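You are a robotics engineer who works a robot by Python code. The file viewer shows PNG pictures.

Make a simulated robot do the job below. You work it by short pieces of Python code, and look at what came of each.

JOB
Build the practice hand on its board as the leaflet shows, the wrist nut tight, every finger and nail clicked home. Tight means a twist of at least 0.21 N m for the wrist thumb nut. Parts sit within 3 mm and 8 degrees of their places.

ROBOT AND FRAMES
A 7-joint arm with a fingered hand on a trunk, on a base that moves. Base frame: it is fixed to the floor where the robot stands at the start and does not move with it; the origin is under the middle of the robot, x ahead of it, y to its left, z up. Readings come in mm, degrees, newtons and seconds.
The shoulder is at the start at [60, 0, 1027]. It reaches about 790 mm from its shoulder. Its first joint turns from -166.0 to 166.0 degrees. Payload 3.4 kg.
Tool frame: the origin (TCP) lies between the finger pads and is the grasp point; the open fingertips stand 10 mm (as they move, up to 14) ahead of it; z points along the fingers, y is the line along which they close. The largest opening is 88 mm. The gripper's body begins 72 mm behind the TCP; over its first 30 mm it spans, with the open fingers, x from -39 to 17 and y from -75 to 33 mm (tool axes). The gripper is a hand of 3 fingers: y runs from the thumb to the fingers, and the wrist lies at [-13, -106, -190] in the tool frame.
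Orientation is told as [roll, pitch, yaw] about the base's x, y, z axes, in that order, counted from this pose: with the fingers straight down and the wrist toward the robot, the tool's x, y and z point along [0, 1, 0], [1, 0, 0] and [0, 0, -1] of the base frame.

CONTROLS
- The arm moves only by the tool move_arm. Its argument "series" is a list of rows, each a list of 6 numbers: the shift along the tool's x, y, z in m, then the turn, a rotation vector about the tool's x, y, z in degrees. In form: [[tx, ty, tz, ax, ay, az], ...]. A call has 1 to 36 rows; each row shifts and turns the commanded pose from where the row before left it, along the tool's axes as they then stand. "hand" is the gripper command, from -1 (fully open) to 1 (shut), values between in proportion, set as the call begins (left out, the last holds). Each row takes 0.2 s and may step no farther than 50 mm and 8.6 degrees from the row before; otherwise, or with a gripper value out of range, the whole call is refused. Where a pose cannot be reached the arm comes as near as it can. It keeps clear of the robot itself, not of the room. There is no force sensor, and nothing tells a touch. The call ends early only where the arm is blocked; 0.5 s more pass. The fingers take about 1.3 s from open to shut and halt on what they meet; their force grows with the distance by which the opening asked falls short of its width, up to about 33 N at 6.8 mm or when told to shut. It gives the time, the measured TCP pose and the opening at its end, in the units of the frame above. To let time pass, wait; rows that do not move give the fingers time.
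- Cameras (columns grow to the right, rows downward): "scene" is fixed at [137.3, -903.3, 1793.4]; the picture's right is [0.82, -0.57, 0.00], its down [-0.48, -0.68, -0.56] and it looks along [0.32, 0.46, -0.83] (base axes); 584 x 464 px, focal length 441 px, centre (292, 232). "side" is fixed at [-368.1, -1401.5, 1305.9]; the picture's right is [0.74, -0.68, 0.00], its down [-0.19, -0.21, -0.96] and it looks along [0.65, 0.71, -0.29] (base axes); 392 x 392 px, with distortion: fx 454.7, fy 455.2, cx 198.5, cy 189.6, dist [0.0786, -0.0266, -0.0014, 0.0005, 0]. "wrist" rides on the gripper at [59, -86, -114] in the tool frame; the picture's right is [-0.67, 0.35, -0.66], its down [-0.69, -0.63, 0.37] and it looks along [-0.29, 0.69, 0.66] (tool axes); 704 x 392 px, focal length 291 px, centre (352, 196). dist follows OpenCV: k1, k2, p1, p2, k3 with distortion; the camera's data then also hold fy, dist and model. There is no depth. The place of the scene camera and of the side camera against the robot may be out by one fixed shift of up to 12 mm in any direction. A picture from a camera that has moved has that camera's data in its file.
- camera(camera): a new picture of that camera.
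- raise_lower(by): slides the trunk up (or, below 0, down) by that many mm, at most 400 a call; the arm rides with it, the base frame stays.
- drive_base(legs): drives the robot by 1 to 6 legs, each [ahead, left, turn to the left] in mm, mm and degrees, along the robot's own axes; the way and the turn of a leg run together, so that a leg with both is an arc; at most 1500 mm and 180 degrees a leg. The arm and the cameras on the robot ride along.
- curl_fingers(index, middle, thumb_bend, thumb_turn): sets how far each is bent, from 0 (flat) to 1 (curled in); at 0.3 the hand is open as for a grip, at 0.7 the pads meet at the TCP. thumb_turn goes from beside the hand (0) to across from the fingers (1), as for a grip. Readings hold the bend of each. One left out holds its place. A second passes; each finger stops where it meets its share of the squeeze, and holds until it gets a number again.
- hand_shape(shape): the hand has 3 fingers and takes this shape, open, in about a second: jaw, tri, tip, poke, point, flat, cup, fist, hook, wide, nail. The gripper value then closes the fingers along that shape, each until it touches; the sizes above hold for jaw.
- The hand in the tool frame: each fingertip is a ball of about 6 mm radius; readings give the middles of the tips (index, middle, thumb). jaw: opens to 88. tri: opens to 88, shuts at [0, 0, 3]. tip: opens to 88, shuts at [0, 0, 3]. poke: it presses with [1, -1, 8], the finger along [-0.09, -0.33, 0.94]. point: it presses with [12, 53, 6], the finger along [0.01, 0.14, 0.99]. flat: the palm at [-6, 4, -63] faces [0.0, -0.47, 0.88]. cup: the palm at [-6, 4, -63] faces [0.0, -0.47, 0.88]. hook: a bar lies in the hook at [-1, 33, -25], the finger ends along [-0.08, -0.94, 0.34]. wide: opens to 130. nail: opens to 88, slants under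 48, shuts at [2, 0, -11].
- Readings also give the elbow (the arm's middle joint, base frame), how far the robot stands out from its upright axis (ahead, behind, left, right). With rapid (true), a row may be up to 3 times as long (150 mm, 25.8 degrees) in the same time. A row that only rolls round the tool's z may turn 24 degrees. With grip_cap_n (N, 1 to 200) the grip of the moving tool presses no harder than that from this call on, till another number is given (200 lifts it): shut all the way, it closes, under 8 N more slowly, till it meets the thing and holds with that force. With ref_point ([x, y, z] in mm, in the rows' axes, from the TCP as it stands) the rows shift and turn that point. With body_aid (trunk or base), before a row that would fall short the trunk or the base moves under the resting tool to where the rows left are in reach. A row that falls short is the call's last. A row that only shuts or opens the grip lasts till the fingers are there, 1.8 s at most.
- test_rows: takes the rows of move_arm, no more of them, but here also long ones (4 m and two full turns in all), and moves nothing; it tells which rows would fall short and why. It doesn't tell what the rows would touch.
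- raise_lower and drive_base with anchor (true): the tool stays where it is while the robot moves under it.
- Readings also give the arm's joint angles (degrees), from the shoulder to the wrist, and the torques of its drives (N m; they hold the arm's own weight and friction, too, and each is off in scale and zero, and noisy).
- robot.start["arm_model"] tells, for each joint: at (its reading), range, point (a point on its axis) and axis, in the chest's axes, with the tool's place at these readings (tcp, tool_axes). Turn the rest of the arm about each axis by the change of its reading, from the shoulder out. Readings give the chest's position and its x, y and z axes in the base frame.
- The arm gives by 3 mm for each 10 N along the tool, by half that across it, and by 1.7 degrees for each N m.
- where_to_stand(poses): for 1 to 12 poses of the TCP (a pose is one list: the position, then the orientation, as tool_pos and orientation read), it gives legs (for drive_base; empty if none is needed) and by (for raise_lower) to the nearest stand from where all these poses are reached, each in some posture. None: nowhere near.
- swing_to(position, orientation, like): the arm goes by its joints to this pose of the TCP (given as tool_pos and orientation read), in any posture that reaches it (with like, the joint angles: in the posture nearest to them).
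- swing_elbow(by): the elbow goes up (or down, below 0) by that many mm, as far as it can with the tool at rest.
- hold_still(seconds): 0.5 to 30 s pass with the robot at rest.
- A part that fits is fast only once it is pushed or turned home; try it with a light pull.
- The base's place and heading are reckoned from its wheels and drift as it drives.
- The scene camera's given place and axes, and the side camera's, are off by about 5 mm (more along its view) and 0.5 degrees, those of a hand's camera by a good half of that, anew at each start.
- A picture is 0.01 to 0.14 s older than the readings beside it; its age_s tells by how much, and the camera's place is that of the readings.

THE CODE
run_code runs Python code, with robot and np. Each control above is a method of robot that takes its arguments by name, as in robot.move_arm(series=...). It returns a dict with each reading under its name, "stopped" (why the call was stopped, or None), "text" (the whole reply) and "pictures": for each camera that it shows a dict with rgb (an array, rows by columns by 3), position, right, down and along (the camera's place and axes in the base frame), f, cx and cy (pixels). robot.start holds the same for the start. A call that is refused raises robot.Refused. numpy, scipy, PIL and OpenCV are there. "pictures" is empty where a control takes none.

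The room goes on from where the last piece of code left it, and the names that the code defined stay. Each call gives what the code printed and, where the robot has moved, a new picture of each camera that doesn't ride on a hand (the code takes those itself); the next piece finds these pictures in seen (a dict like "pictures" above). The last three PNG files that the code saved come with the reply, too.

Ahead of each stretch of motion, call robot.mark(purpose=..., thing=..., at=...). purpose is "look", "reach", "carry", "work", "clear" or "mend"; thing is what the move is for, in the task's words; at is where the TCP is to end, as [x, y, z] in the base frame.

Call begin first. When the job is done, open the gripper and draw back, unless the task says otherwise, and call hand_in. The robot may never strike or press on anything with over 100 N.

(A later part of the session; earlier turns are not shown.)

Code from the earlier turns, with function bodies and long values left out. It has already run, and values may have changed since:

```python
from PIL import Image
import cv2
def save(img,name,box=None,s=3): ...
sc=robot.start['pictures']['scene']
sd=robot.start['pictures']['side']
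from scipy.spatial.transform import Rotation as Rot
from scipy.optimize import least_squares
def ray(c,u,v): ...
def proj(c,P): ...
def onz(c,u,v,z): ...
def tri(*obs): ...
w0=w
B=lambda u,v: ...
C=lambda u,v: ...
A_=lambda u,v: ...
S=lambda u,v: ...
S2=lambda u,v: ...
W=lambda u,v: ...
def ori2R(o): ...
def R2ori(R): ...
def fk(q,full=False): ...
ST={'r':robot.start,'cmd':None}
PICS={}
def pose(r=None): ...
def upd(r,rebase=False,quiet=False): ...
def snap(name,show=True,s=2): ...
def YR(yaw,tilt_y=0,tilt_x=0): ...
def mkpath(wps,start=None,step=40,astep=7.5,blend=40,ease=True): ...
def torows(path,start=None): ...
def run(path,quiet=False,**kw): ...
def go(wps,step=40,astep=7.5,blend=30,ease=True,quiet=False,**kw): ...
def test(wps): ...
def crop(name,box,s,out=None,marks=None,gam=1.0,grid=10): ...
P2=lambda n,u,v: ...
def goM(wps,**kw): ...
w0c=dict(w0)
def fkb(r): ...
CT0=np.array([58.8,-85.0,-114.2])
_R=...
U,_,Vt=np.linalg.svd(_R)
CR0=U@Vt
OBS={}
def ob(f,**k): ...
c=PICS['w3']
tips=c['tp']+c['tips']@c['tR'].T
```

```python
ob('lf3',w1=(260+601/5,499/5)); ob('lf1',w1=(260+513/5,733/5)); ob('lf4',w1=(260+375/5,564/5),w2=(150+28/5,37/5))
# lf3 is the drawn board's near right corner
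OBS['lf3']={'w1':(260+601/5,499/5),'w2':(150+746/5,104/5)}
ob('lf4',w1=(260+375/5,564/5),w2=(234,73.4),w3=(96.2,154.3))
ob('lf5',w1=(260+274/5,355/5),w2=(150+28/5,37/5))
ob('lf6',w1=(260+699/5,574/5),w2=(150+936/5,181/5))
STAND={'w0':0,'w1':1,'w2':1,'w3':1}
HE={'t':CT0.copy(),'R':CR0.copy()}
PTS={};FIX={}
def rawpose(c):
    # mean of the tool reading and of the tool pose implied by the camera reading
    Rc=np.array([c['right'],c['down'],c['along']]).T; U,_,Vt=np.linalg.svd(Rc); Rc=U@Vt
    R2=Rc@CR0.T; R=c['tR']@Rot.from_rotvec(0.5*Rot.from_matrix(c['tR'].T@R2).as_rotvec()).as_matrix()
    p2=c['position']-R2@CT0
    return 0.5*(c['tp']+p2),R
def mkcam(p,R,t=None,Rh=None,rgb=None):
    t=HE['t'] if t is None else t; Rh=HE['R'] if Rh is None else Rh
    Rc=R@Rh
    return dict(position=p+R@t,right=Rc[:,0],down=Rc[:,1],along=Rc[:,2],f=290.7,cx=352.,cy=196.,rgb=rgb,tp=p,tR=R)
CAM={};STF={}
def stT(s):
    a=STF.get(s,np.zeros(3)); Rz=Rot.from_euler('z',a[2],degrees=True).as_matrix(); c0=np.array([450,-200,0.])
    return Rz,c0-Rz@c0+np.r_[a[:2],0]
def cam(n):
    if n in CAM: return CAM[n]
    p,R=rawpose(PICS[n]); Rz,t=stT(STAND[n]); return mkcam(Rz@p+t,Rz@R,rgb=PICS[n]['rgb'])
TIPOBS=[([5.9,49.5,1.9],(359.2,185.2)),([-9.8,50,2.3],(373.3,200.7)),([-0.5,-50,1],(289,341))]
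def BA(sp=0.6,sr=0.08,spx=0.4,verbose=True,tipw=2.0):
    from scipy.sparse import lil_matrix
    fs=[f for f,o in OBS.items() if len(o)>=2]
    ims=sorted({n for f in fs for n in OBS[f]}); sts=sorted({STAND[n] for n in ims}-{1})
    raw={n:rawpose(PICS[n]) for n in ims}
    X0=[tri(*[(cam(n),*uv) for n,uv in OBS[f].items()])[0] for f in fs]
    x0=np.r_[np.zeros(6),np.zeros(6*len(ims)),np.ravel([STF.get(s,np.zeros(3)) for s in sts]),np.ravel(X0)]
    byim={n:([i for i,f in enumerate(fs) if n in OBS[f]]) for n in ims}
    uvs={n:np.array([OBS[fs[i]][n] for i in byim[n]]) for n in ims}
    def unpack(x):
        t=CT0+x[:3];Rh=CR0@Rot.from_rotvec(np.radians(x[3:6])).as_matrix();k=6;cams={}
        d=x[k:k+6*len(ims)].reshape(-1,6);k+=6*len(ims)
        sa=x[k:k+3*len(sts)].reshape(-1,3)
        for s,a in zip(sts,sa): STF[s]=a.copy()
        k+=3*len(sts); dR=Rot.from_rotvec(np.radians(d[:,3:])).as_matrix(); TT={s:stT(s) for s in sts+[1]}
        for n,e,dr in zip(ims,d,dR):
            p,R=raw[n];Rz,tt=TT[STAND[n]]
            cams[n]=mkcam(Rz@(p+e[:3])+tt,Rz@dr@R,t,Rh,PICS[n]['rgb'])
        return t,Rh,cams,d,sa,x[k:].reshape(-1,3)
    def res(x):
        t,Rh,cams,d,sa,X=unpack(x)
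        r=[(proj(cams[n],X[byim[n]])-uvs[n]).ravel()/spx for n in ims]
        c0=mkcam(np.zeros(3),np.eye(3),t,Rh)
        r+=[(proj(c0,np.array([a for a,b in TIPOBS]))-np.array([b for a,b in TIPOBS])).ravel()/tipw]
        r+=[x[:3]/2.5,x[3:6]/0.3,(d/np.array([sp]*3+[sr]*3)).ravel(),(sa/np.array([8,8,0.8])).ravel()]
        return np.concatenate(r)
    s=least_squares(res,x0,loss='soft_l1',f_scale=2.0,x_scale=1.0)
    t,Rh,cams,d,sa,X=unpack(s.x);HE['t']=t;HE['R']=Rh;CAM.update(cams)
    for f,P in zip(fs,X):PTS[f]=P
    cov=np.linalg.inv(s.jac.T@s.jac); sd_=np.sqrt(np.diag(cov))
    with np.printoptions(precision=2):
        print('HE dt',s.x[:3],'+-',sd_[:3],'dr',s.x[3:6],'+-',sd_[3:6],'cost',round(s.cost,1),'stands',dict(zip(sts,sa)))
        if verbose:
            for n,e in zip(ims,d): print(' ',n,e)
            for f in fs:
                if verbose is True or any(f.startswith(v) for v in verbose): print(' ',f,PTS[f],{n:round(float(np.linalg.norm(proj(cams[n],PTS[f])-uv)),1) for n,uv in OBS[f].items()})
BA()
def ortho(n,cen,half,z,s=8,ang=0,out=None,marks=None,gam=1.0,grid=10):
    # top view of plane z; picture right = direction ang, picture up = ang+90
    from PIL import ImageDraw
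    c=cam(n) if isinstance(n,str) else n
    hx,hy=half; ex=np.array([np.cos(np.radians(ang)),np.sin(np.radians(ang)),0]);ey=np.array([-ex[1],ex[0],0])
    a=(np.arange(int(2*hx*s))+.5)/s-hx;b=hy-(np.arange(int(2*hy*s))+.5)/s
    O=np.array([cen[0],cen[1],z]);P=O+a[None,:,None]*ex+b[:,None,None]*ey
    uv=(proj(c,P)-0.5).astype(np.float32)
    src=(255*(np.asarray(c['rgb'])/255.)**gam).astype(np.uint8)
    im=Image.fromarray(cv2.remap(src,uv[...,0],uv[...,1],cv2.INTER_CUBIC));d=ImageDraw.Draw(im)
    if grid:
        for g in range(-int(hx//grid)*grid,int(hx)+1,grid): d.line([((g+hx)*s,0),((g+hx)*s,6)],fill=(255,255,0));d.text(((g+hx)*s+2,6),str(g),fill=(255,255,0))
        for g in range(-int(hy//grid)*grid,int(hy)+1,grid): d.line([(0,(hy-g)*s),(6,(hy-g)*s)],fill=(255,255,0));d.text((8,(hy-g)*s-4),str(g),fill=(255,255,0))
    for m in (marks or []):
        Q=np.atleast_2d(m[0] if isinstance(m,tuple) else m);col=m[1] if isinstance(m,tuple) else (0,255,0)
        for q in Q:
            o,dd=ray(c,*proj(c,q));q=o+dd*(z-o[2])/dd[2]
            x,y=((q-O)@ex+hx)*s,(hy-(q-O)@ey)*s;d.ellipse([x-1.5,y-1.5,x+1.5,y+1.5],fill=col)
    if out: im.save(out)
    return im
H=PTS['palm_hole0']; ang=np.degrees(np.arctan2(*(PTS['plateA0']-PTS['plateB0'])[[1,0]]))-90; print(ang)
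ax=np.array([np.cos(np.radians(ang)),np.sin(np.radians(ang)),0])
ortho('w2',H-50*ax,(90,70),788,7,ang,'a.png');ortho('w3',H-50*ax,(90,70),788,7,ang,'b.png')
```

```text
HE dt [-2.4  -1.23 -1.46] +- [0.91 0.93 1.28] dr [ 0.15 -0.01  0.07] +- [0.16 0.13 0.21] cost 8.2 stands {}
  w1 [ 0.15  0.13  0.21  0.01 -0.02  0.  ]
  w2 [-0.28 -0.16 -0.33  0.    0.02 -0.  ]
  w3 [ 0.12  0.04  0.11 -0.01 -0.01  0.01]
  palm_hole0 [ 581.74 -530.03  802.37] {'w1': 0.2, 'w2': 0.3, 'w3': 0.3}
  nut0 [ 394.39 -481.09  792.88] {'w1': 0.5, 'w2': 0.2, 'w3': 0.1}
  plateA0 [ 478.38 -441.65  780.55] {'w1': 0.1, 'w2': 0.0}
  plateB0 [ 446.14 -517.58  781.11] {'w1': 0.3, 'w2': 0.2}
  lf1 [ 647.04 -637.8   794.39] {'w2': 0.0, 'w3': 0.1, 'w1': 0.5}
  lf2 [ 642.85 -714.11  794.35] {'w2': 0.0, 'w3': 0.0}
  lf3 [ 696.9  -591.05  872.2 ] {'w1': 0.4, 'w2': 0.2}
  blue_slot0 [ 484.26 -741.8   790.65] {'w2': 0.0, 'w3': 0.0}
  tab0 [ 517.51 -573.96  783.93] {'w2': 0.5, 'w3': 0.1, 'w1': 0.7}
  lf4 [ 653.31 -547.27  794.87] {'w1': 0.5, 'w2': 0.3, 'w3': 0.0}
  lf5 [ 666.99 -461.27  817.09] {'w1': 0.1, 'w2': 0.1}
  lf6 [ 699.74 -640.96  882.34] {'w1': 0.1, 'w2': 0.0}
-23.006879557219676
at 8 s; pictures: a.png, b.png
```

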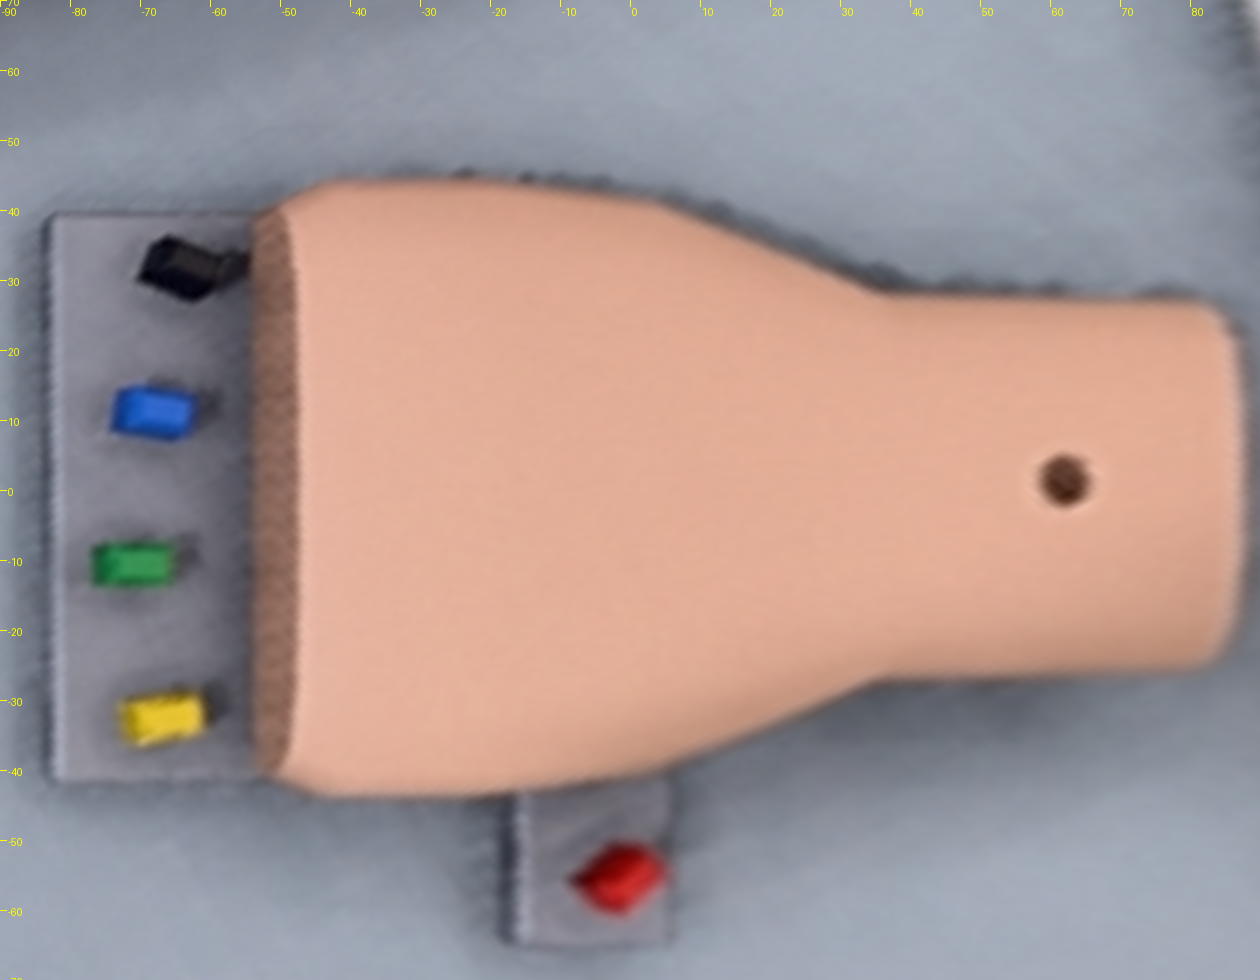

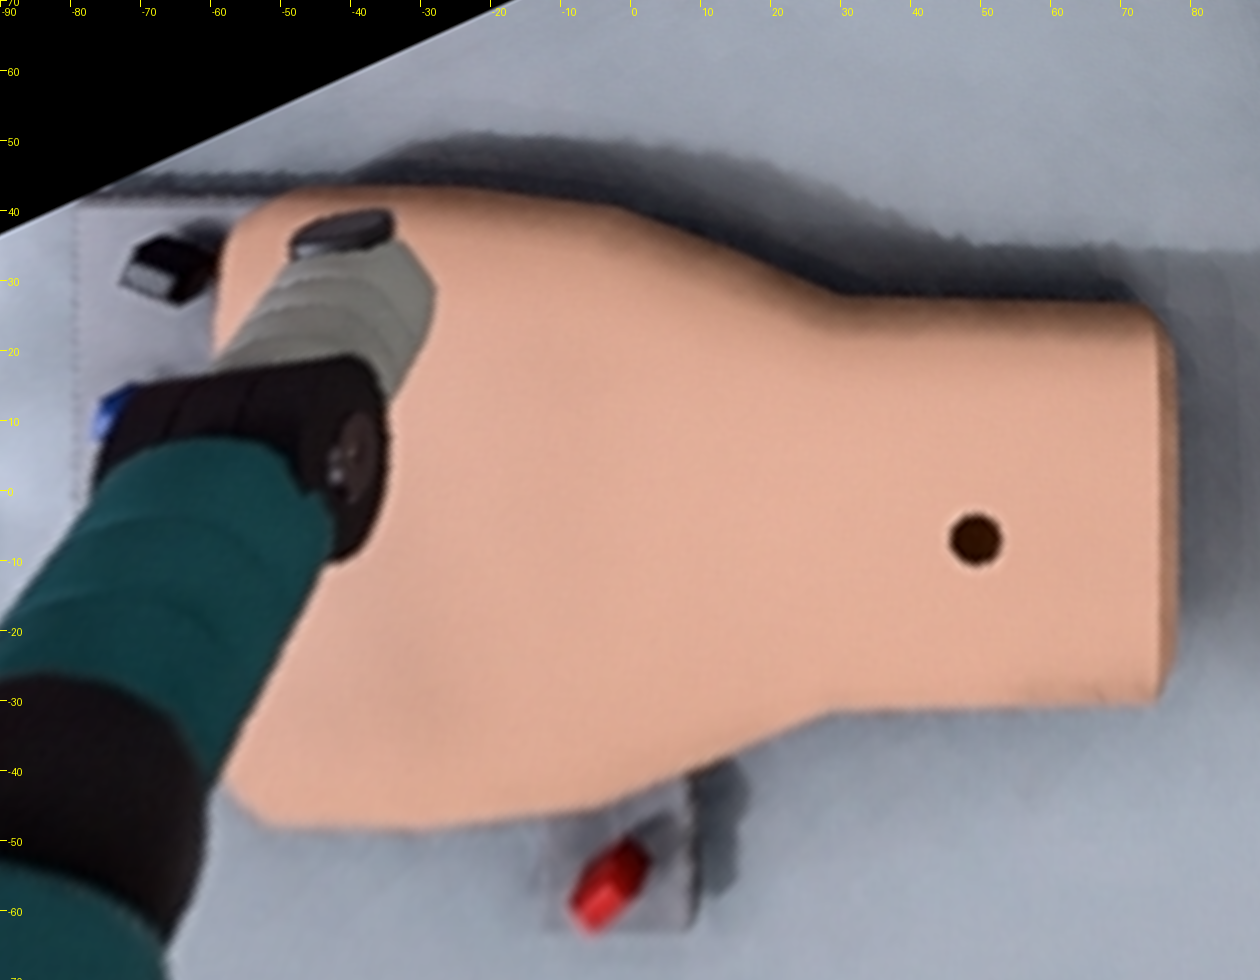

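```python
ZT=778.
def goFrom(n,wps,**kw):
    c=cam(n); ST['cmd']=(c['tp'].copy(),c['tR'].copy()); return go(wps,**kw)
def hv(wd): return float(np.clip(1-2*wd/88,-1,1))
ey=np.array([-ax[1],ax[0],0])
G=H-10*ax; G[2]=793
print(G,cam('w3')['tp'])
robot.mark(purpose='reach',thing='palm of the practice hand',at=G.tolist())
goFrom('w3',[(G+[0,0,40],YR(ang-90)),(G,YR(ang-90))],step=25,blend=20,hand=hv(74))
c=snap('w4');STAND['w4']=1
print(rawpose(c)[0],fkb(ST['r']),ST['r']['fingertips'])
```

```text
[ 572.5 -526.1  793. ] [ 537.3 -507.8  871.1]
t 9.3 pos [570.1, -529.4, 808.2] ori [0.4, -2.6, -112.9] w 72.5 stop None | cmd [ 572.5 -526.1  793. ] [   0.    0. -113.]
   q [-6.6, 58.5, -44.7, 84.1, -3.5, 47.9, 94.3] tq [0.81, 0.36, 5.44, 2.96, 2.95, -0.48, -0.07] chest [112.2, -228.2, 1026.2]
[ 570.2 -528.2  808. ] (array([ 571.5, -528.8,  807.4]), array([   0.4,   -2.6, -112.8])) [[4.8, 44.0, 2.5], [-9.4, 43.2, 1.6], [-0.4, -43.4, 2.6]]
at 9 s; pictures: scene, side, w4.png
```

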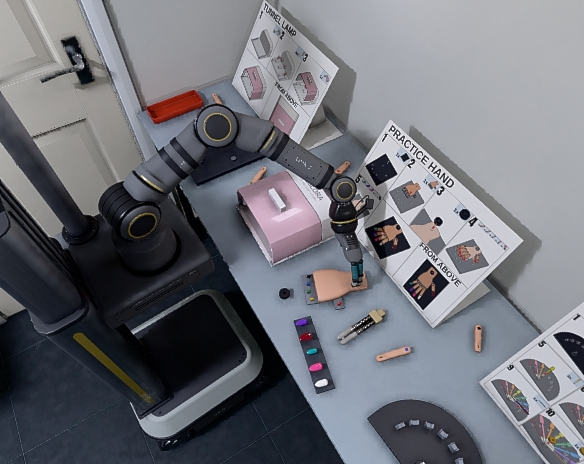

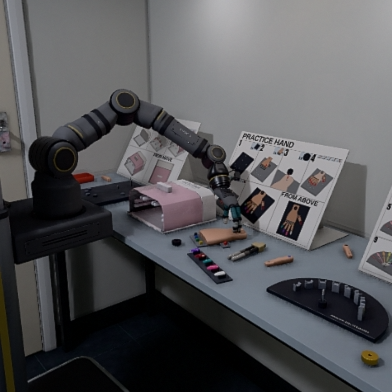

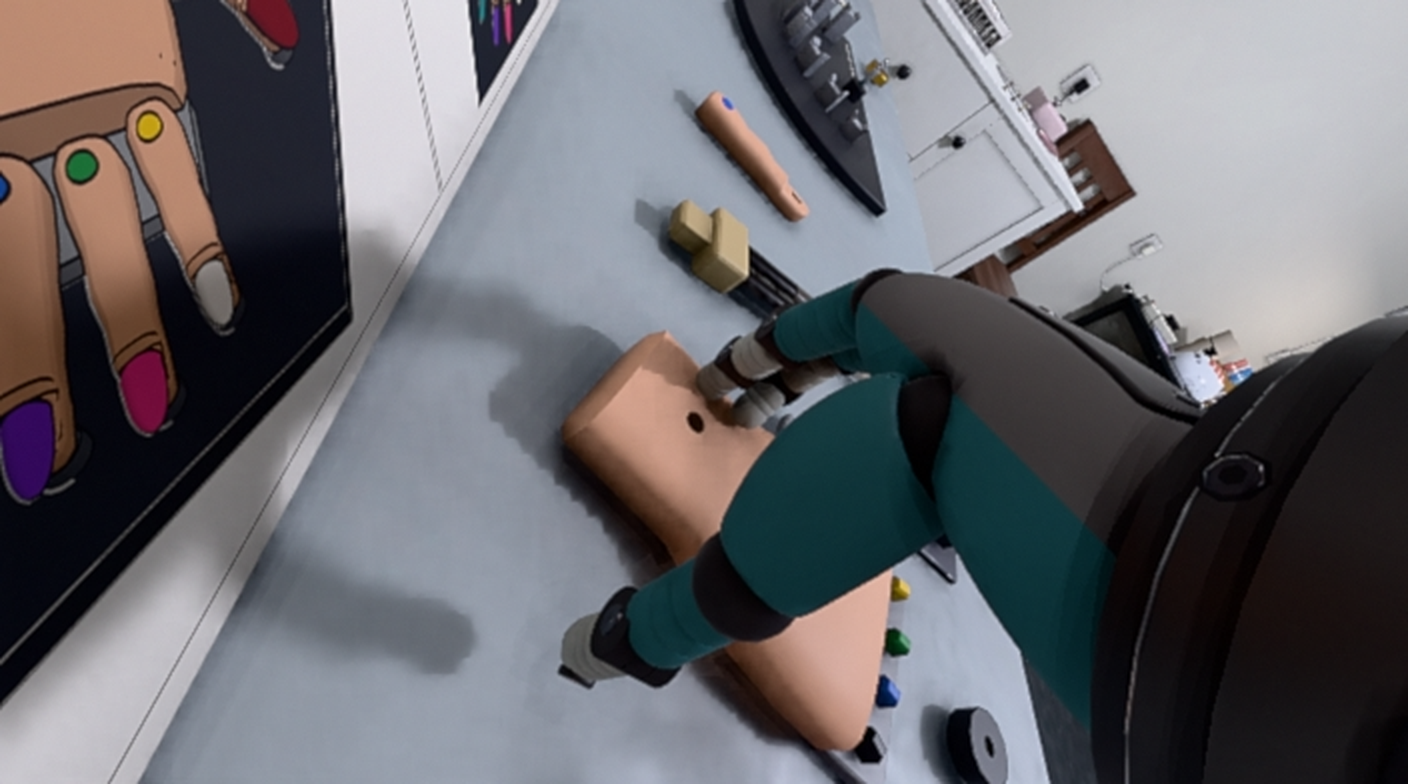

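```python
def pair(imgs,box,s,out):
    ims=[crop(dict(rgb=i),box,s) for i in imgs]
    W_=sum(i.width for i in ims); o=Image.new('RGB',(W_,ims[0].height)); x=0
    for i in ims: o.paste(i,(x,0)); x+=i.width
    o.save(out)
pair([sc['rgb'],seen['scene']['rgb']],(270,160,400,350),6,'a.png')
pair([sd['rgb'],seen['side']['rgb']],(160,150,280,270),6,'b.png')
crop('w4',(260,140,510,392),5,'c.png')
print(onz(cam('w4'),347.5,210.5,802.4),H)
print(ST['r']['text'])
```

```text
[ 559.6 -557.9  802.4] [ 581.7 -530.   802.4]
time_s: 9.3
tool_pos: [570.1, -529.4, 808.2]
orientation: [0.4, -2.6, -112.9]
width: 72.5
shape: jaw
bend: [0.35, 0.37, 0.37, 0.98]
fingertips: [[4.8, 44.0, 2.5], [-9.4, 43.2, 1.6], [-0.4, -43.4, 2.6]]
joint angles: [-6.6, 58.5, -44.7, 84.1, -3.5, 47.9, 94.3]
joint torques: [0.81, 0.36, 5.44, 2.96, 2.95, -0.48, -0.07]
elbow: [409.6, -225.2, 1140.7]
joints allow a turn about the tool's z of: [60.0, -200.0]
trunk travel left (down, up): [-500.0, 90.0]
robot x, y, heading: [112.6, -232.5, 0.2]
stands out: [571.0, 277.0, 273.0, 357.0]
chest position: [112.2, -228.2, 1026.2]
chest axes: [[1.0, 0.0024, 0.0022], [-0.0024, 1.0, -0.0025], [-0.0022, 0.0025, 1.0]]
at 9 s; pictures: a.png, b.png, c.png
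```

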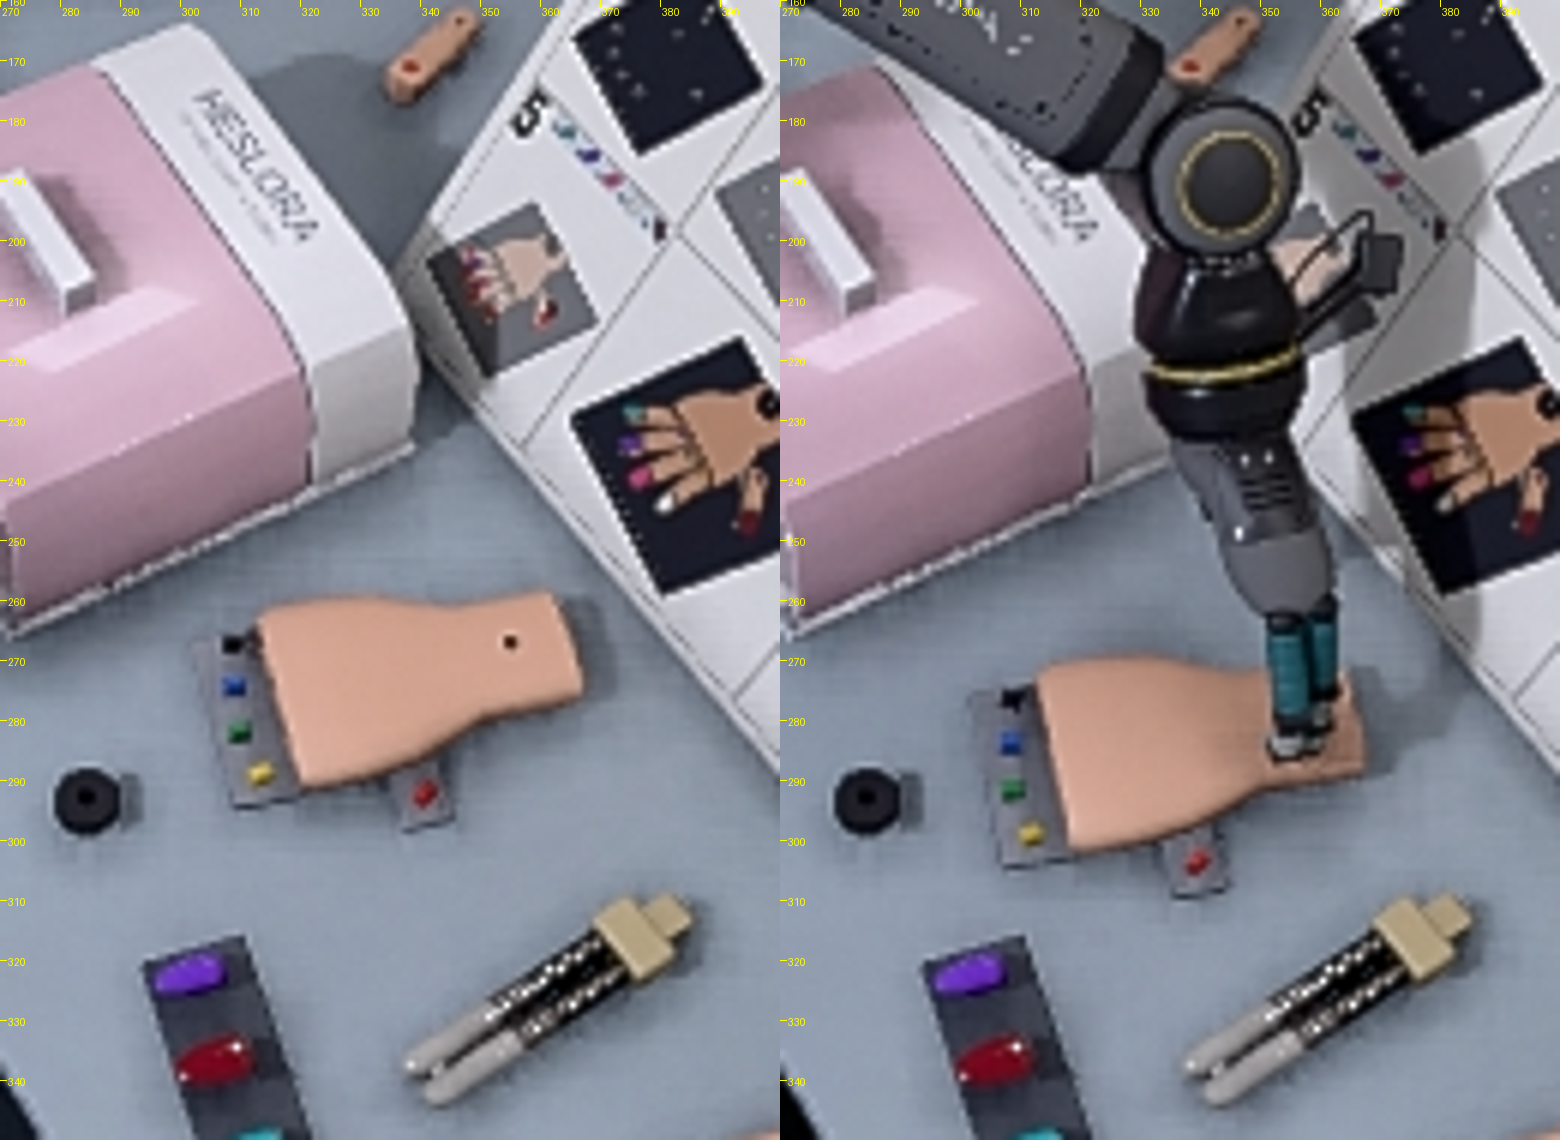

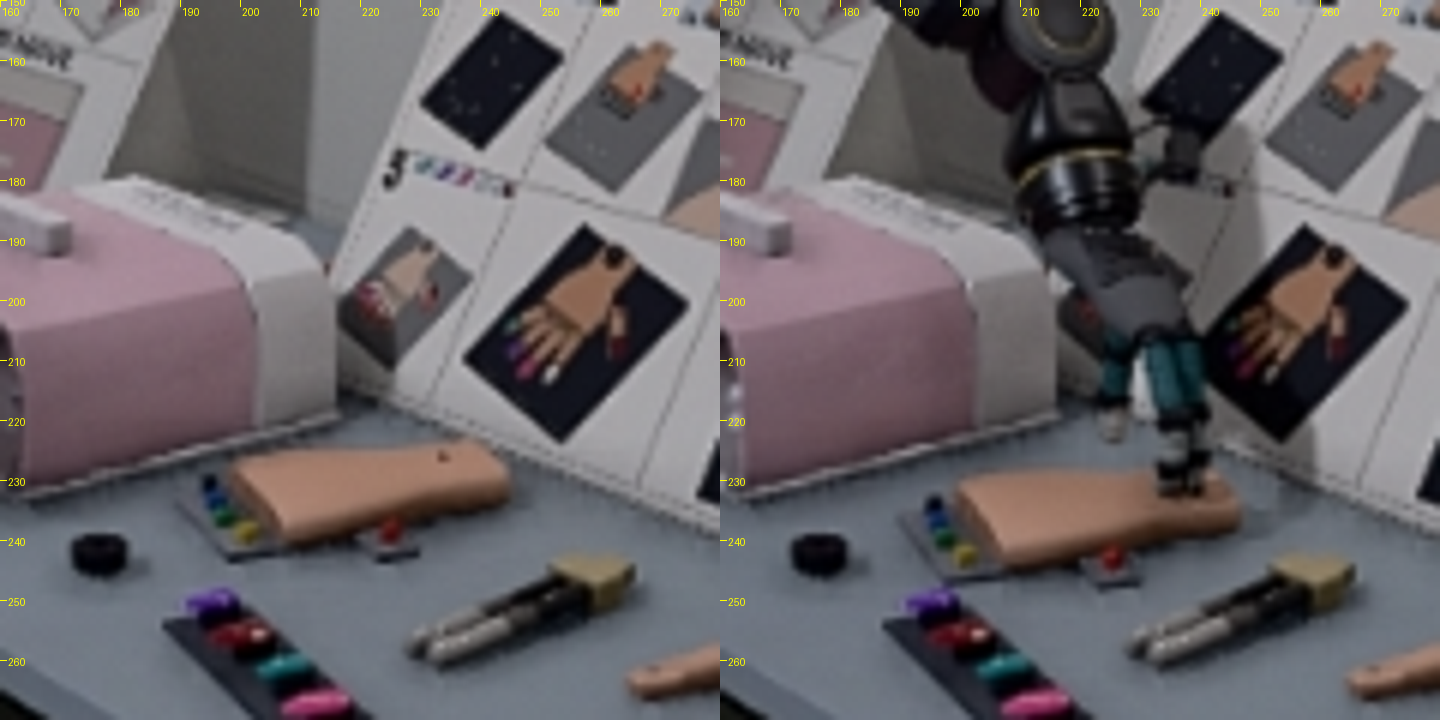

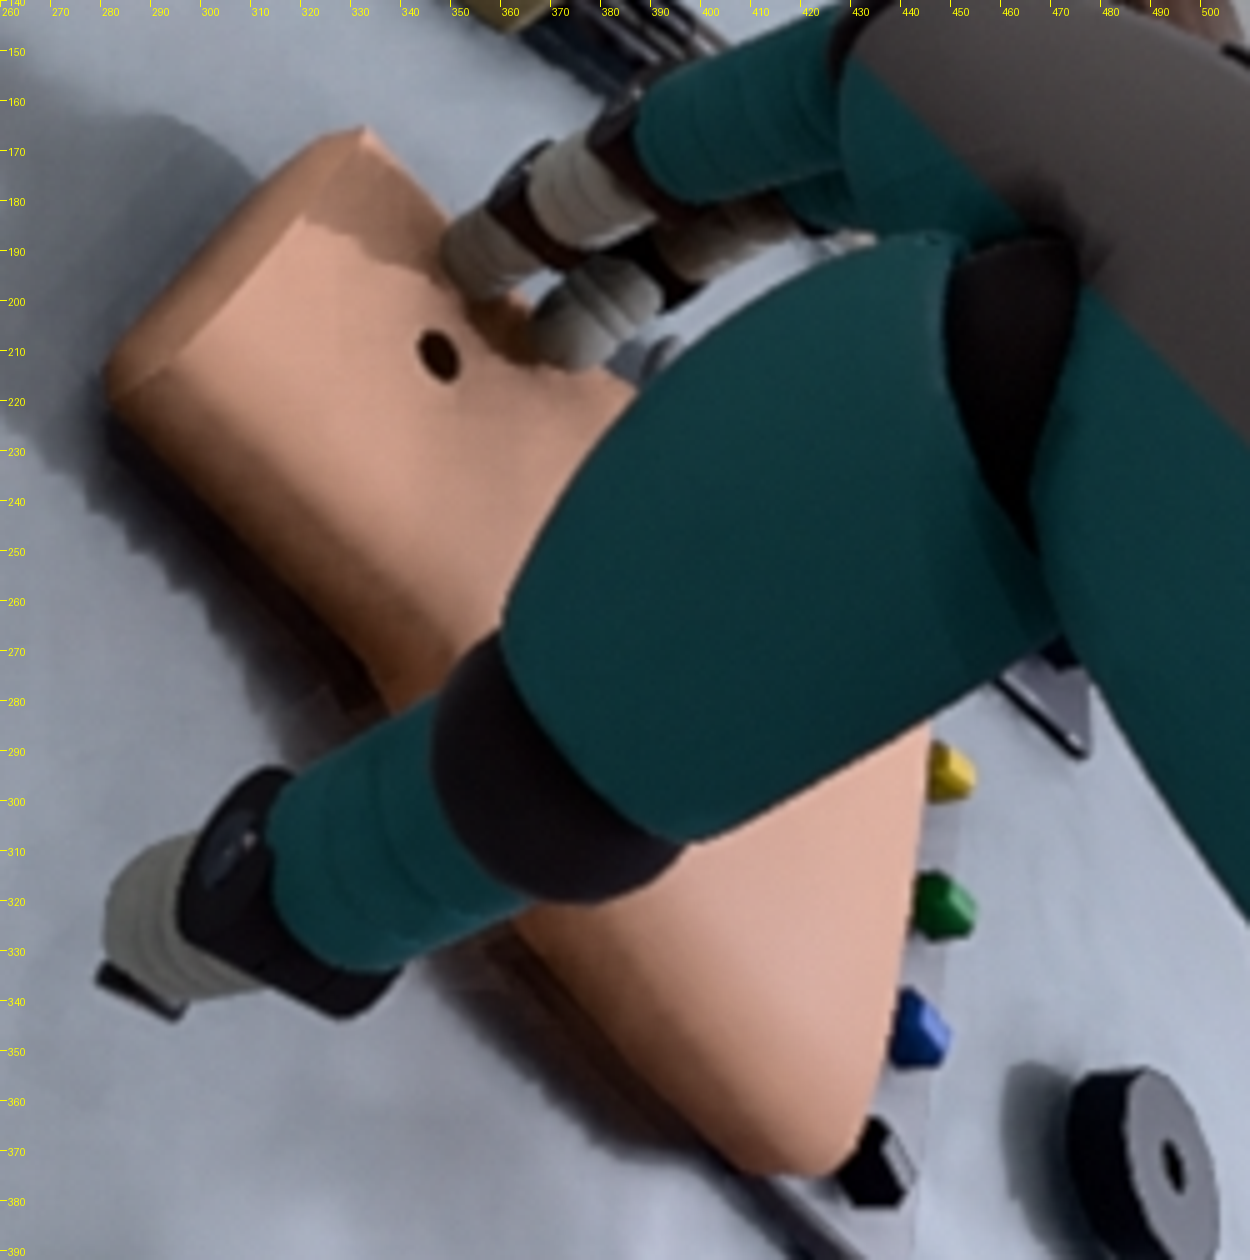

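```python
c3=cam('w3');st=(c3['tp'],c3['tR'])
pp=mkpath([(G+[0,0,40],YR(ang-90)),(G,YR(ang-90))],start=st,step=25,blend=20)
for (p,R),row in zip(pp,torows(pp,st)): print(p,R2ori(R),np.array(row)*[1000,1000,1000,1,1,1])
c4=cam('w4');print(c4['tp']+PICS['w4']['tips']@c4['tR'].T)
print(onz(sc,354.5,284.5,815),onz(sc,355,267,812))
for f,uv in dict(blue_slot0=(397.5,99.5),nut0=(494.5,373.5),lf1=(240,53)).items(): print(f,proj(c4,PTS[f]),uv)
crop('w4',(200,0,480,150),5,'a.png')
```

```text
[ 541.5 -510.   866.6] [   0.    -0.1 -112.7] [ 4.7  0.4  4.6  0.  -0.   0. ]
[ 553.3 -516.1  853.8] [   0.    -0.1 -112.8] [13.3  1.1 12.8  0.  -0.   0.1]
[ 566.3 -522.9  837.6] [   0.   -0. -113.] [14.6  1.2 16.3  0.  -0.   0.1]
[ 572.3 -526.   817.9] [   0.   -0. -113.] [ 6.7  0.5 19.7  0.  -0.   0.1]
[ 572.5 -526.1  799.6] [   0.    0. -113.] [ 0.3  0.  18.3  0.  -0.   0. ]
[ 572.5 -526.1  793. ] [   0.    0. -113.] [0.  0.  6.6 0.  0.  0. ]
[[ 557.5 -570.6  807.6]
 [ 544.7 -564.4  808.4]
 [ 586.6 -488.2  803.5]]
[ 549.2 -582.7  815. ] [ 583.1 -544.   812. ]
blue_slot0 [397.3  99.6] (397.5, 99.5)
nut0 [493.1 374.1] (494.5, 373.5)
lf1 [238.1  54. ] (240, 53)
at 9 s; pictures: a.png
```

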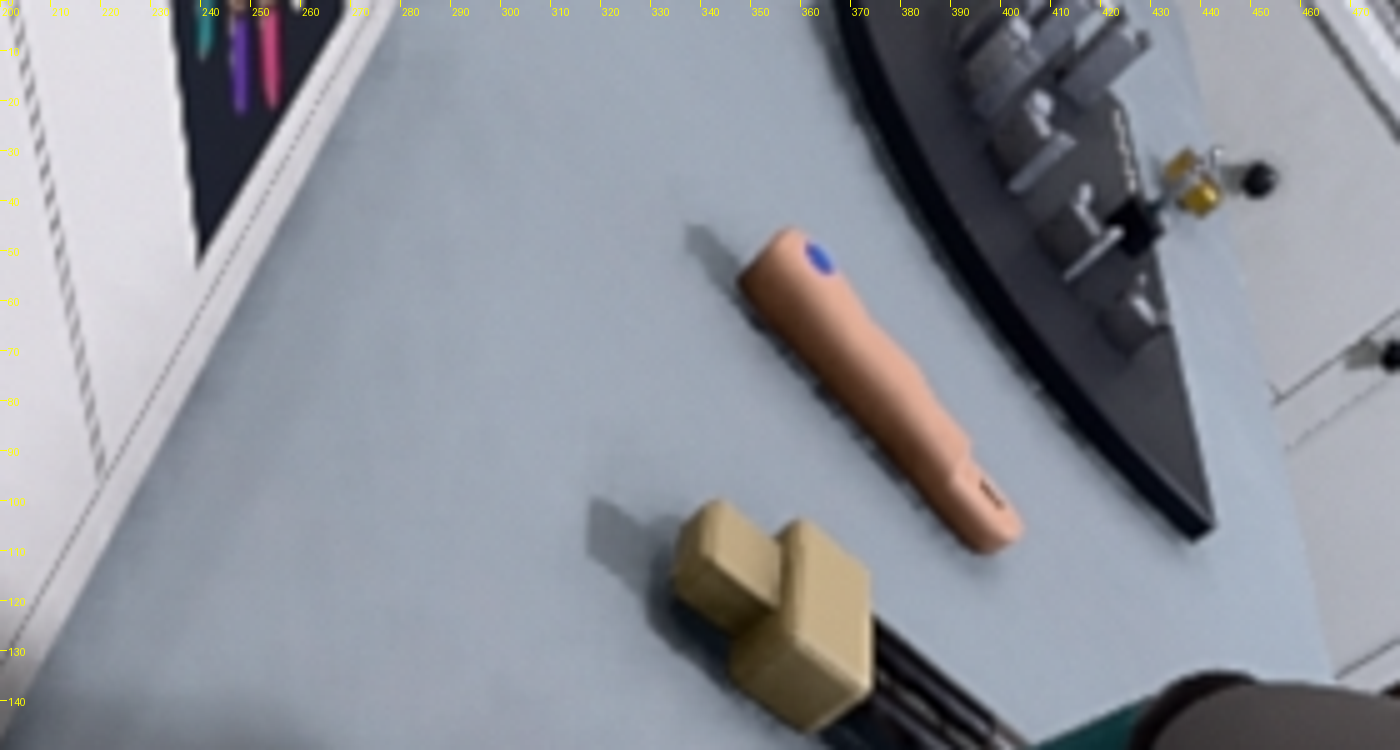

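```python
c4=cam('w4');H1=onz(c4,347.6,210.9,802.4)
bk=onz(c4,438.8,371.5,790);bk0=onz(cam('w3'),316.8,366.5,790)
a0=np.degrees(np.arctan2(*(H-bk0)[[1,0]]));a1=np.degrees(np.arctan2(*(H1-bk)[[1,0]]))
print(H1,bk,bk0,a0,a1,np.linalg.norm((H-bk0)[:2]),np.linalg.norm((H1-bk)[:2]))
ang1=ang+a1-a0; dv=lambda a:np.array([np.cos(np.radians(a)),np.sin(np.radians(a)),0.])
G=H1-10*dv(ang1);G[2]=793
robot.mark(purpose='mend',thing='palm of the practice hand',at=G.tolist())
p0=ST['cmd'][0].copy()
go([(p0+[0,0,36],ST['cmd'][1]),(G+[0,0,34],YR(ang1-90))],step=15,blend=10)
c=snap('w5');STAND['w5']=1
print(rawpose(c)[0],fkb(ST['r']),ST['r']['fingertips'])
```

```text
[ 559.5 -557.6  802.4] [ 464.2 -478.9  790. ] [ 485.3 -456.4  790. ] -37.357274332940634 -39.56450192365651 121.39632821238524 123.58305044653281
t 11.2 pos [549.5, -554.6, 827.0] ori [0.2, 0.0, -114.8] w 74.3 stop None | cmd [ 550.4 -553.4  827. ] [   0.     0.  -115.2]
   q [-2.4, 54.1, -45.0, 86.0, -2.7, 47.7, 89.5] tq [-0.73, -11.14, -4.29, -3.72, -0.41, -0.08, 0.01] chest [114.7, -228.8, 1026.9]
[ 549.5 -553.9  827. ] (array([ 551.4, -554.2,  826.7]), array([   0.2,   -0. , -114.9])) [[5.2, 42.6, 4.2], [-9.0, 43.5, 2.9], [-0.5, -44.1, 1.7]]
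at 11 s; pictures: scene, side, w5.png
```

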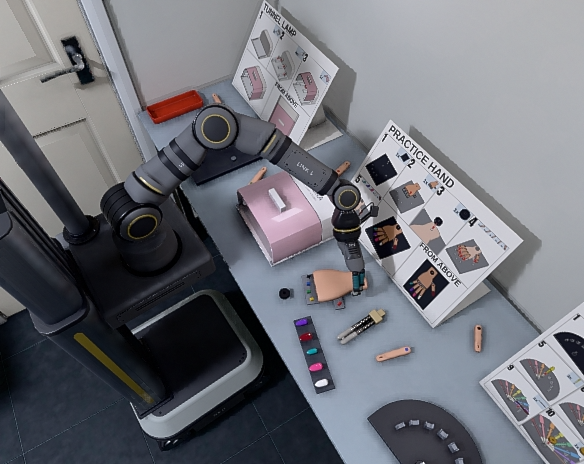

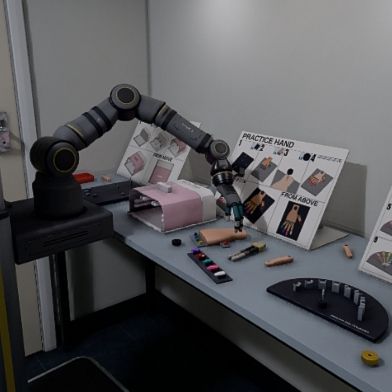

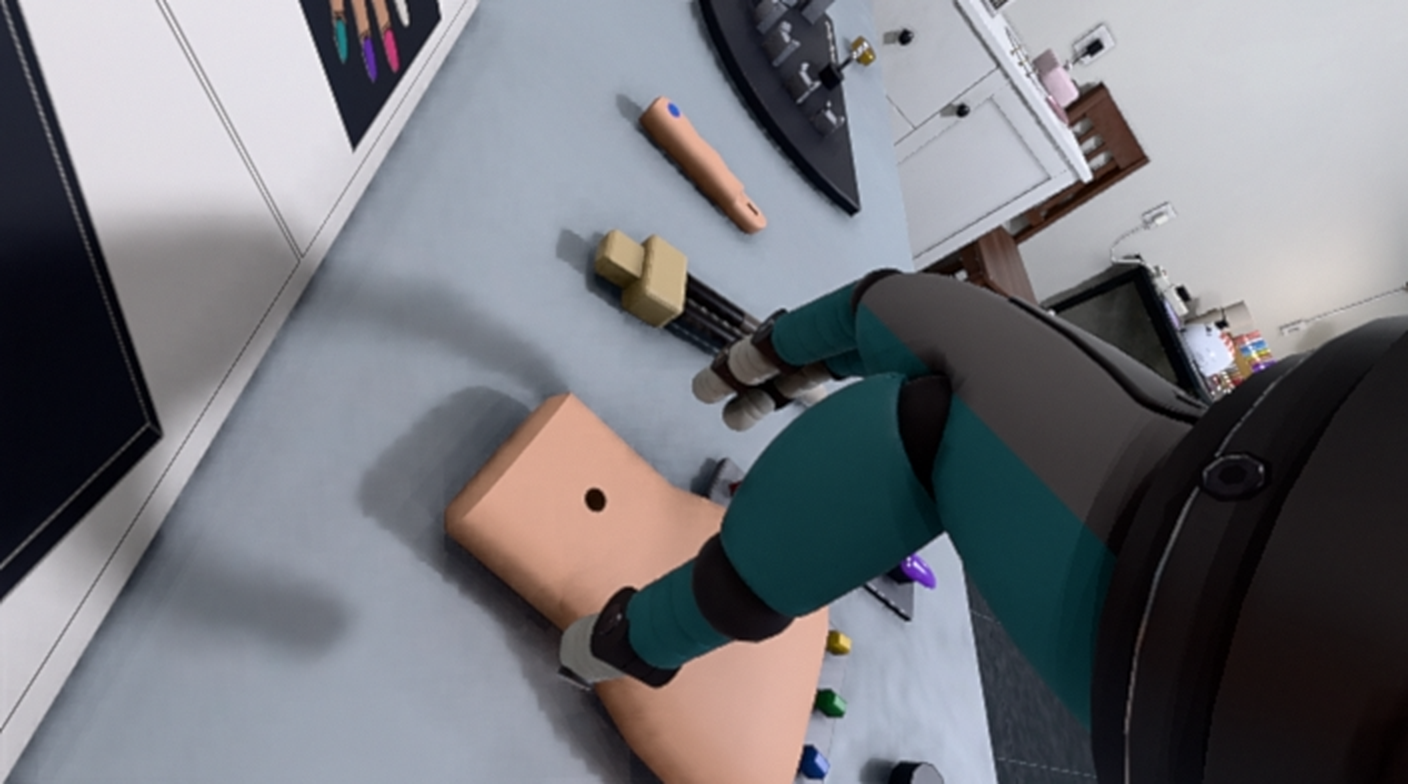

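```python
def blob(n,uv,r=8,mode='dark',col=None):
    # centroid of a dark (or coloured) spot near uv
    a=np.asarray(PICS[n]['rgb']).astype(float);u,v=uv
    for it in range(3):
        x0,y0=int(round(u-r)),int(round(v-r));p=a[max(y0,0):y0+2*r,max(x0,0):x0+2*r]
        yy,xx=np.mgrid[:p.shape[0],:p.shape[1]];xx=xx+max(x0,0)+.5;yy=yy+max(y0,0)+.5
        g={'dark':lambda:-p[...,0],'bright':lambda:p.sum(-1),'col':lambda:p@np.array(col,float)}[mode]()
        m=np.hypot(xx-u,yy-v)<r; ring=m&(np.hypot(xx-u,yy-v)>r-1.5)
        bg=np.median(g[ring]);pk=g[m].max();wt=np.clip((g-bg)/(pk-bg)-0.25,0,0.5)*m
        u,v=(wt*xx).sum()/wt.sum(),(wt*yy).sum()/wt.sum()
    return (round(float(u),2),round(float(v),2))
h5=blob('w5',(297.6,249.8),10);h4=blob('w4',(347.6,210.9),9)
print(h5,h4,blob('w3',(219.2,221.4),9),blob('w2',(215.3,111.2),6))
ob('palm_hole1',w4=h4,w5=h5)
ob('blue_slot0',w4=(398.3,98.7),w5=blob('w5',(376,104.5),5))
BL=(-1,0,1)
ob('blue_dot0',w3=blob('w3',(312,55.5),5,'col',BL),w4=blob('w4',(364,51.5),5,'col',BL),w5=blob('w5',(336.7,55),6,'col',BL))
ob('nut0',w4=(494.5,373.5));ob('lf1',w4=(239.6,53.8),w5=(176.7,76));ob('lf4',w5=(81,217.3));ob('lf2',w5=(220.5,9.5))
BA()
H1=onz(cam('w5'),*h5,802.4);print(H1)
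ortho('w5',H1-30*dv(ang1),(70,50),792,8,ang1,'a.png')
```

```text
(297.74, 250.01) (349.08, 210.26) (219.34, 221.61) (215.49, 111.43)
HE dt [-2.43 -1.06 -1.19] +- [0.88 0.91 1.22] dr [0.16 0.04 0.12] +- [0.15 0.12 0.2 ] cost 13.4 stands {}
  w1 [ 0.27  0.19  0.2   0.02 -0.02  0.02]
  w2 [-0.35 -0.12 -0.19 -0.    0.02  0.02]
  w3 [-0.54 -0.04  0.45 -0.06  0.    0.04]
  w4 [-0.    0.16 -0.06  0.02 -0.03 -0.04]
  w5 [ 0.64 -0.19 -0.39  0.03  0.01 -0.04]
  palm_hole0 [ 581.11 -530.02  803.47] {'w1': 0.2, 'w2': 0.3, 'w3': 0.2}
  nut0 [ 394.49 -481.27  793.83] {'w1': 0.4, 'w2': 0.2, 'w3': 0.1, 'w4': 0.0}
  plateA0 [ 478.22 -441.96  781.54] {'w1': 0.2, 'w2': 0.1}
  plateB0 [ 446.13 -517.65  781.92] {'w1': 0.4, 'w2': 0.2}
  lf1 [ 646.18 -637.54  795.43] {'w2': 0.1, 'w3': 0.3, 'w1': 0.5, 'w4': 0.2, 'w5': 0.3}
  lf2 [ 641.92 -713.41  795.74] {'w2': 0.0, 'w3': 0.1, 'w5': 0.1}
  lf3 [ 696.27 -591.03  872.89] {'w1': 0.4, 'w2': 0.2}
  blue_slot0 [ 484.01 -740.89  792.08] {'w2': 0.1, 'w3': 0.0, 'w4': 0.4, 'w5': 0.3}
  tab0 [ 517.11 -573.82  785.07] {'w2': 0.5, 'w3': 0.1, 'w1': 0.7}
  lf4 [ 652.07 -546.93  796.39] {'w1': 0.5, 'w2': 0.4, 'w3': 0.4, 'w5': 0.3}
  lf5 [ 665.56 -461.57  818.58] {'w1': 0.2, 'w2': 0.1}
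  lf6 [ 699.27 -640.92  882.94] {'w1': 0.1, 'w2': 0.1}
  palm_hole1 [ 562.02 -554.92  806.82] {'w4': 0.0, 'w5': 0.0}
  blue_dot0 [ 542.7  -760.04  798.73] {'w3': 0.3, 'w4': 0.1, 'w5': 0.2}
[ 559.5 -556.7  802.4]
at 11 s; pictures: a.png
```

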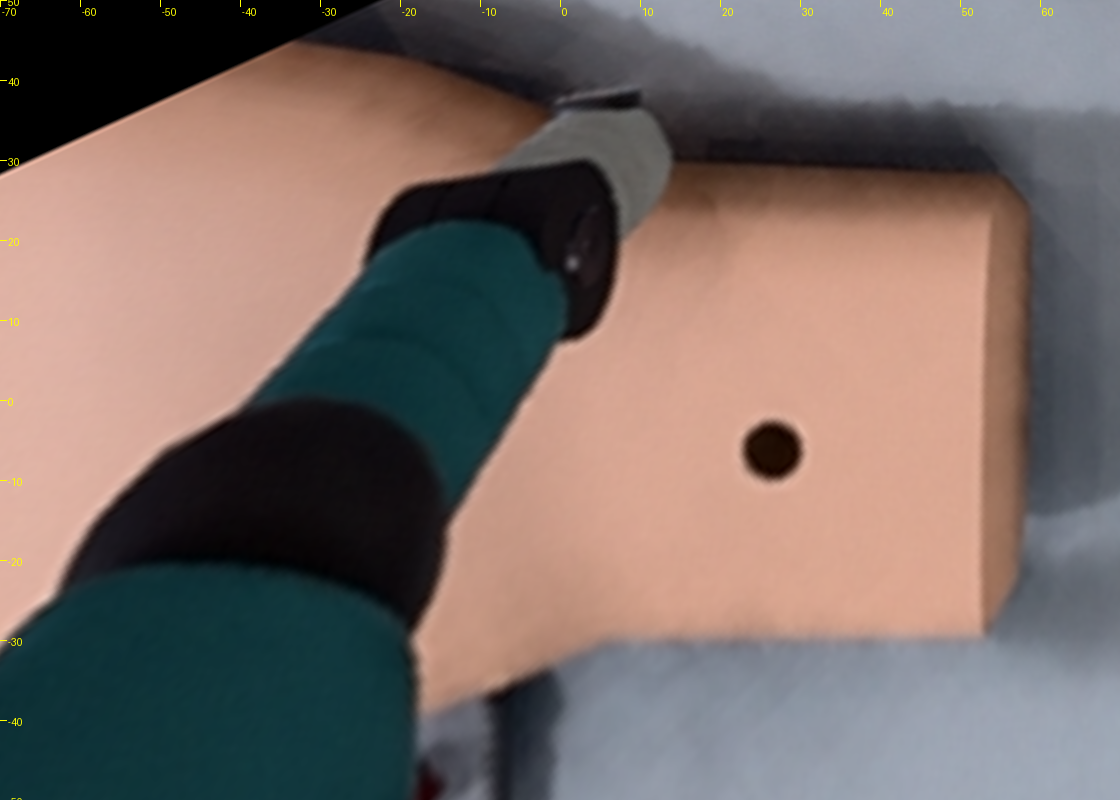

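```python
ob('palm_hole1',w4=(347.6,210.9));BA(verbose=['palm'])
ang1=-25.8
H1=onz(cam('w5'),*h5,803.3);G=H1-10*dv(ang1);G[2]=794
robot.mark(purpose='reach',thing='palm of the practice hand',at=G.tolist())
goFrom('w5',[(G,YR(ang1-90))],step=15,blend=8)
c=snap('w6');STAND['w6']=1
h6=blob('w6',proj(cam('w6'),H1),9);print(h6,onz(cam('w6'),*h6,803.3),H1)
```

```text
HE dt [-2.44 -1.06 -1.2 ] +- [0.88 0.91 1.22] dr [0.16 0.03 0.14] +- [0.15 0.12 0.2 ] cost 13.7 stands {}
  w1 [ 0.27  0.19  0.2   0.02 -0.02  0.02]
  w2 [-0.34 -0.12 -0.19 -0.    0.02  0.02]
  w3 [-0.52 -0.05  0.47 -0.05  0.01  0.04]
  w4 [-0.05  0.24 -0.    0.02 -0.04 -0.02]
  w5 [ 0.69 -0.26 -0.48  0.02  0.02 -0.05]
  palm_hole0 [ 581.14 -530.04  803.53] {'w1': 0.2, 'w2': 0.3, 'w3': 0.2}
  palm_hole1 [ 560.59 -556.18  803.97] {'w4': 0.2, 'w5': 0.1}
t 13.1 pos [549.7, -552.3, 794.6] ori [0.2, 0.0, -115.8] w 74.3 stop None | cmd [ 551.1 -552.1  794. ] [   0.     0.  -115.8]
   q [-1.8, 58.5, -43.6, 85.2, -1.4, 45.7, 92.0] tq [-0.57, -11.4, -4.31, -3.46, -0.35, -0.05, -0.02] chest [114.7, -228.8, 1026.9]
(332.89, 229.97) [ 559.4 -556.2  803.3] [ 560.1 -556.4  803.3]
at 13 s; pictures: scene, side, w6.png
```

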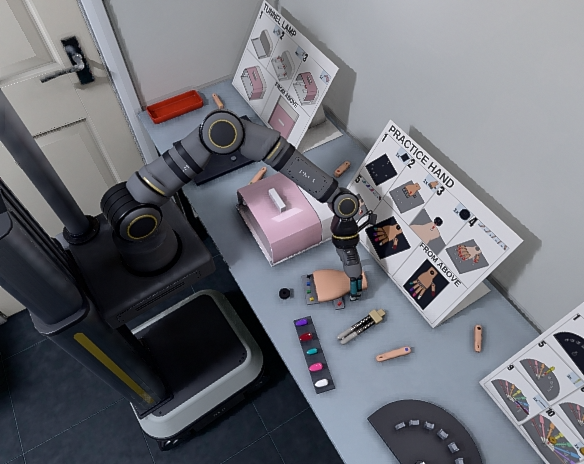

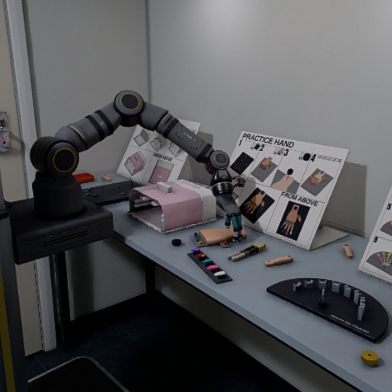

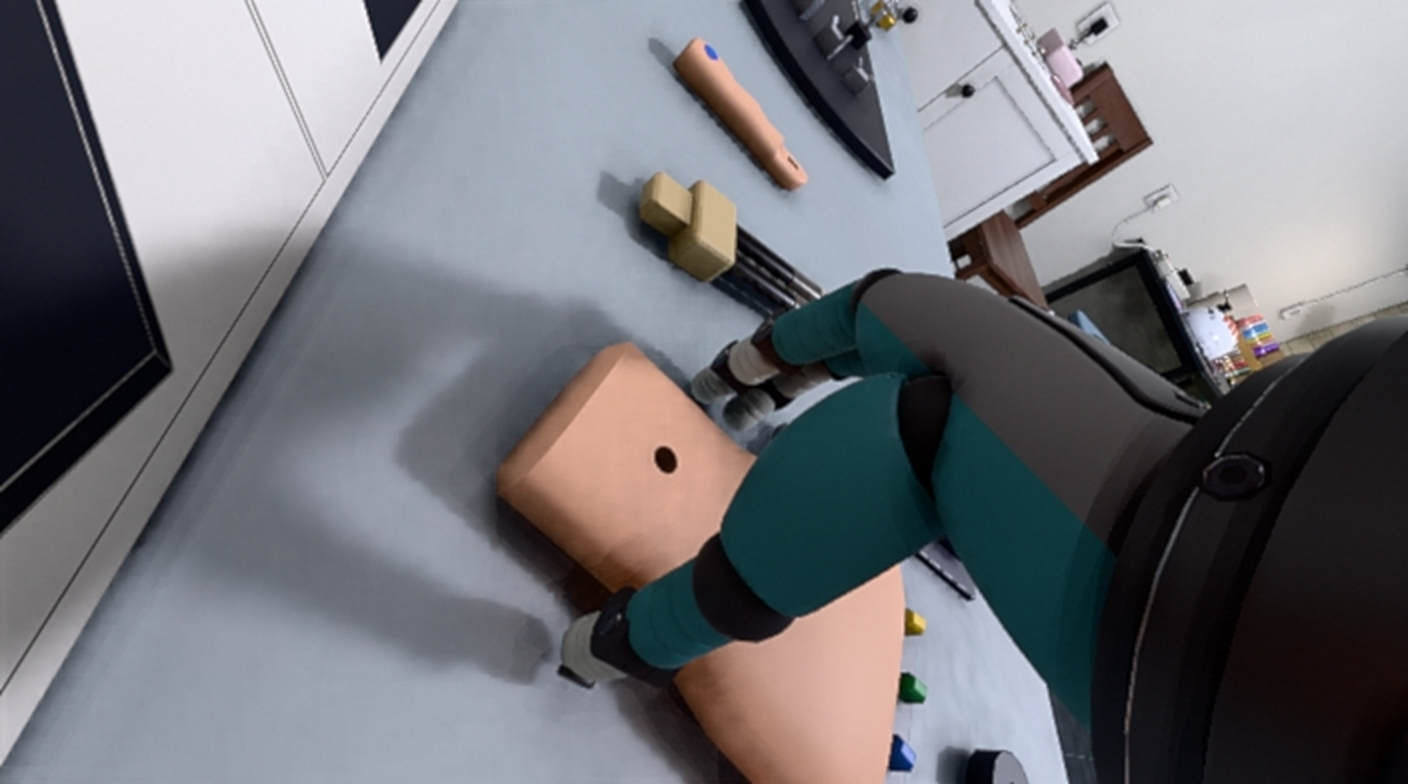

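```python
def grip(h,**kw):
    r=upd(robot.move_arm(series=[[0,0,0,0,0,0]],hand=h,**kw)); print('   tips',r['fingertips'],'bend',r['bend']); return r
grip(1)
c=snap('w7');STAND['w7']=1
h7=blob('w7',h6,10);print(h7)
```

```text
t 14.7 pos [549.7, -552.4, 794.5] ori [0.2, 0.0, -115.8] w 53.6 stop None | cmd [ 551.1 -552.1  794. ] [   0.     0.  -115.8]
   q [-1.8, 58.5, -43.6, 85.2, -1.4, 45.7, 92.0] tq [-0.42, -11.03, -3.98, -3.55, -0.28, 0.08, -0.02] chest [114.7, -228.8, 1026.9]
   tips [[5.4, 30.9, 4.2], [-10.8, 32.1, 3.1], [-0.2, -33.9, 3.2]] bend [0.47, 0.46, 0.45, 0.99]
(334.0, 227.73)
at 15 s; pictures: scene, side, w7.png
```

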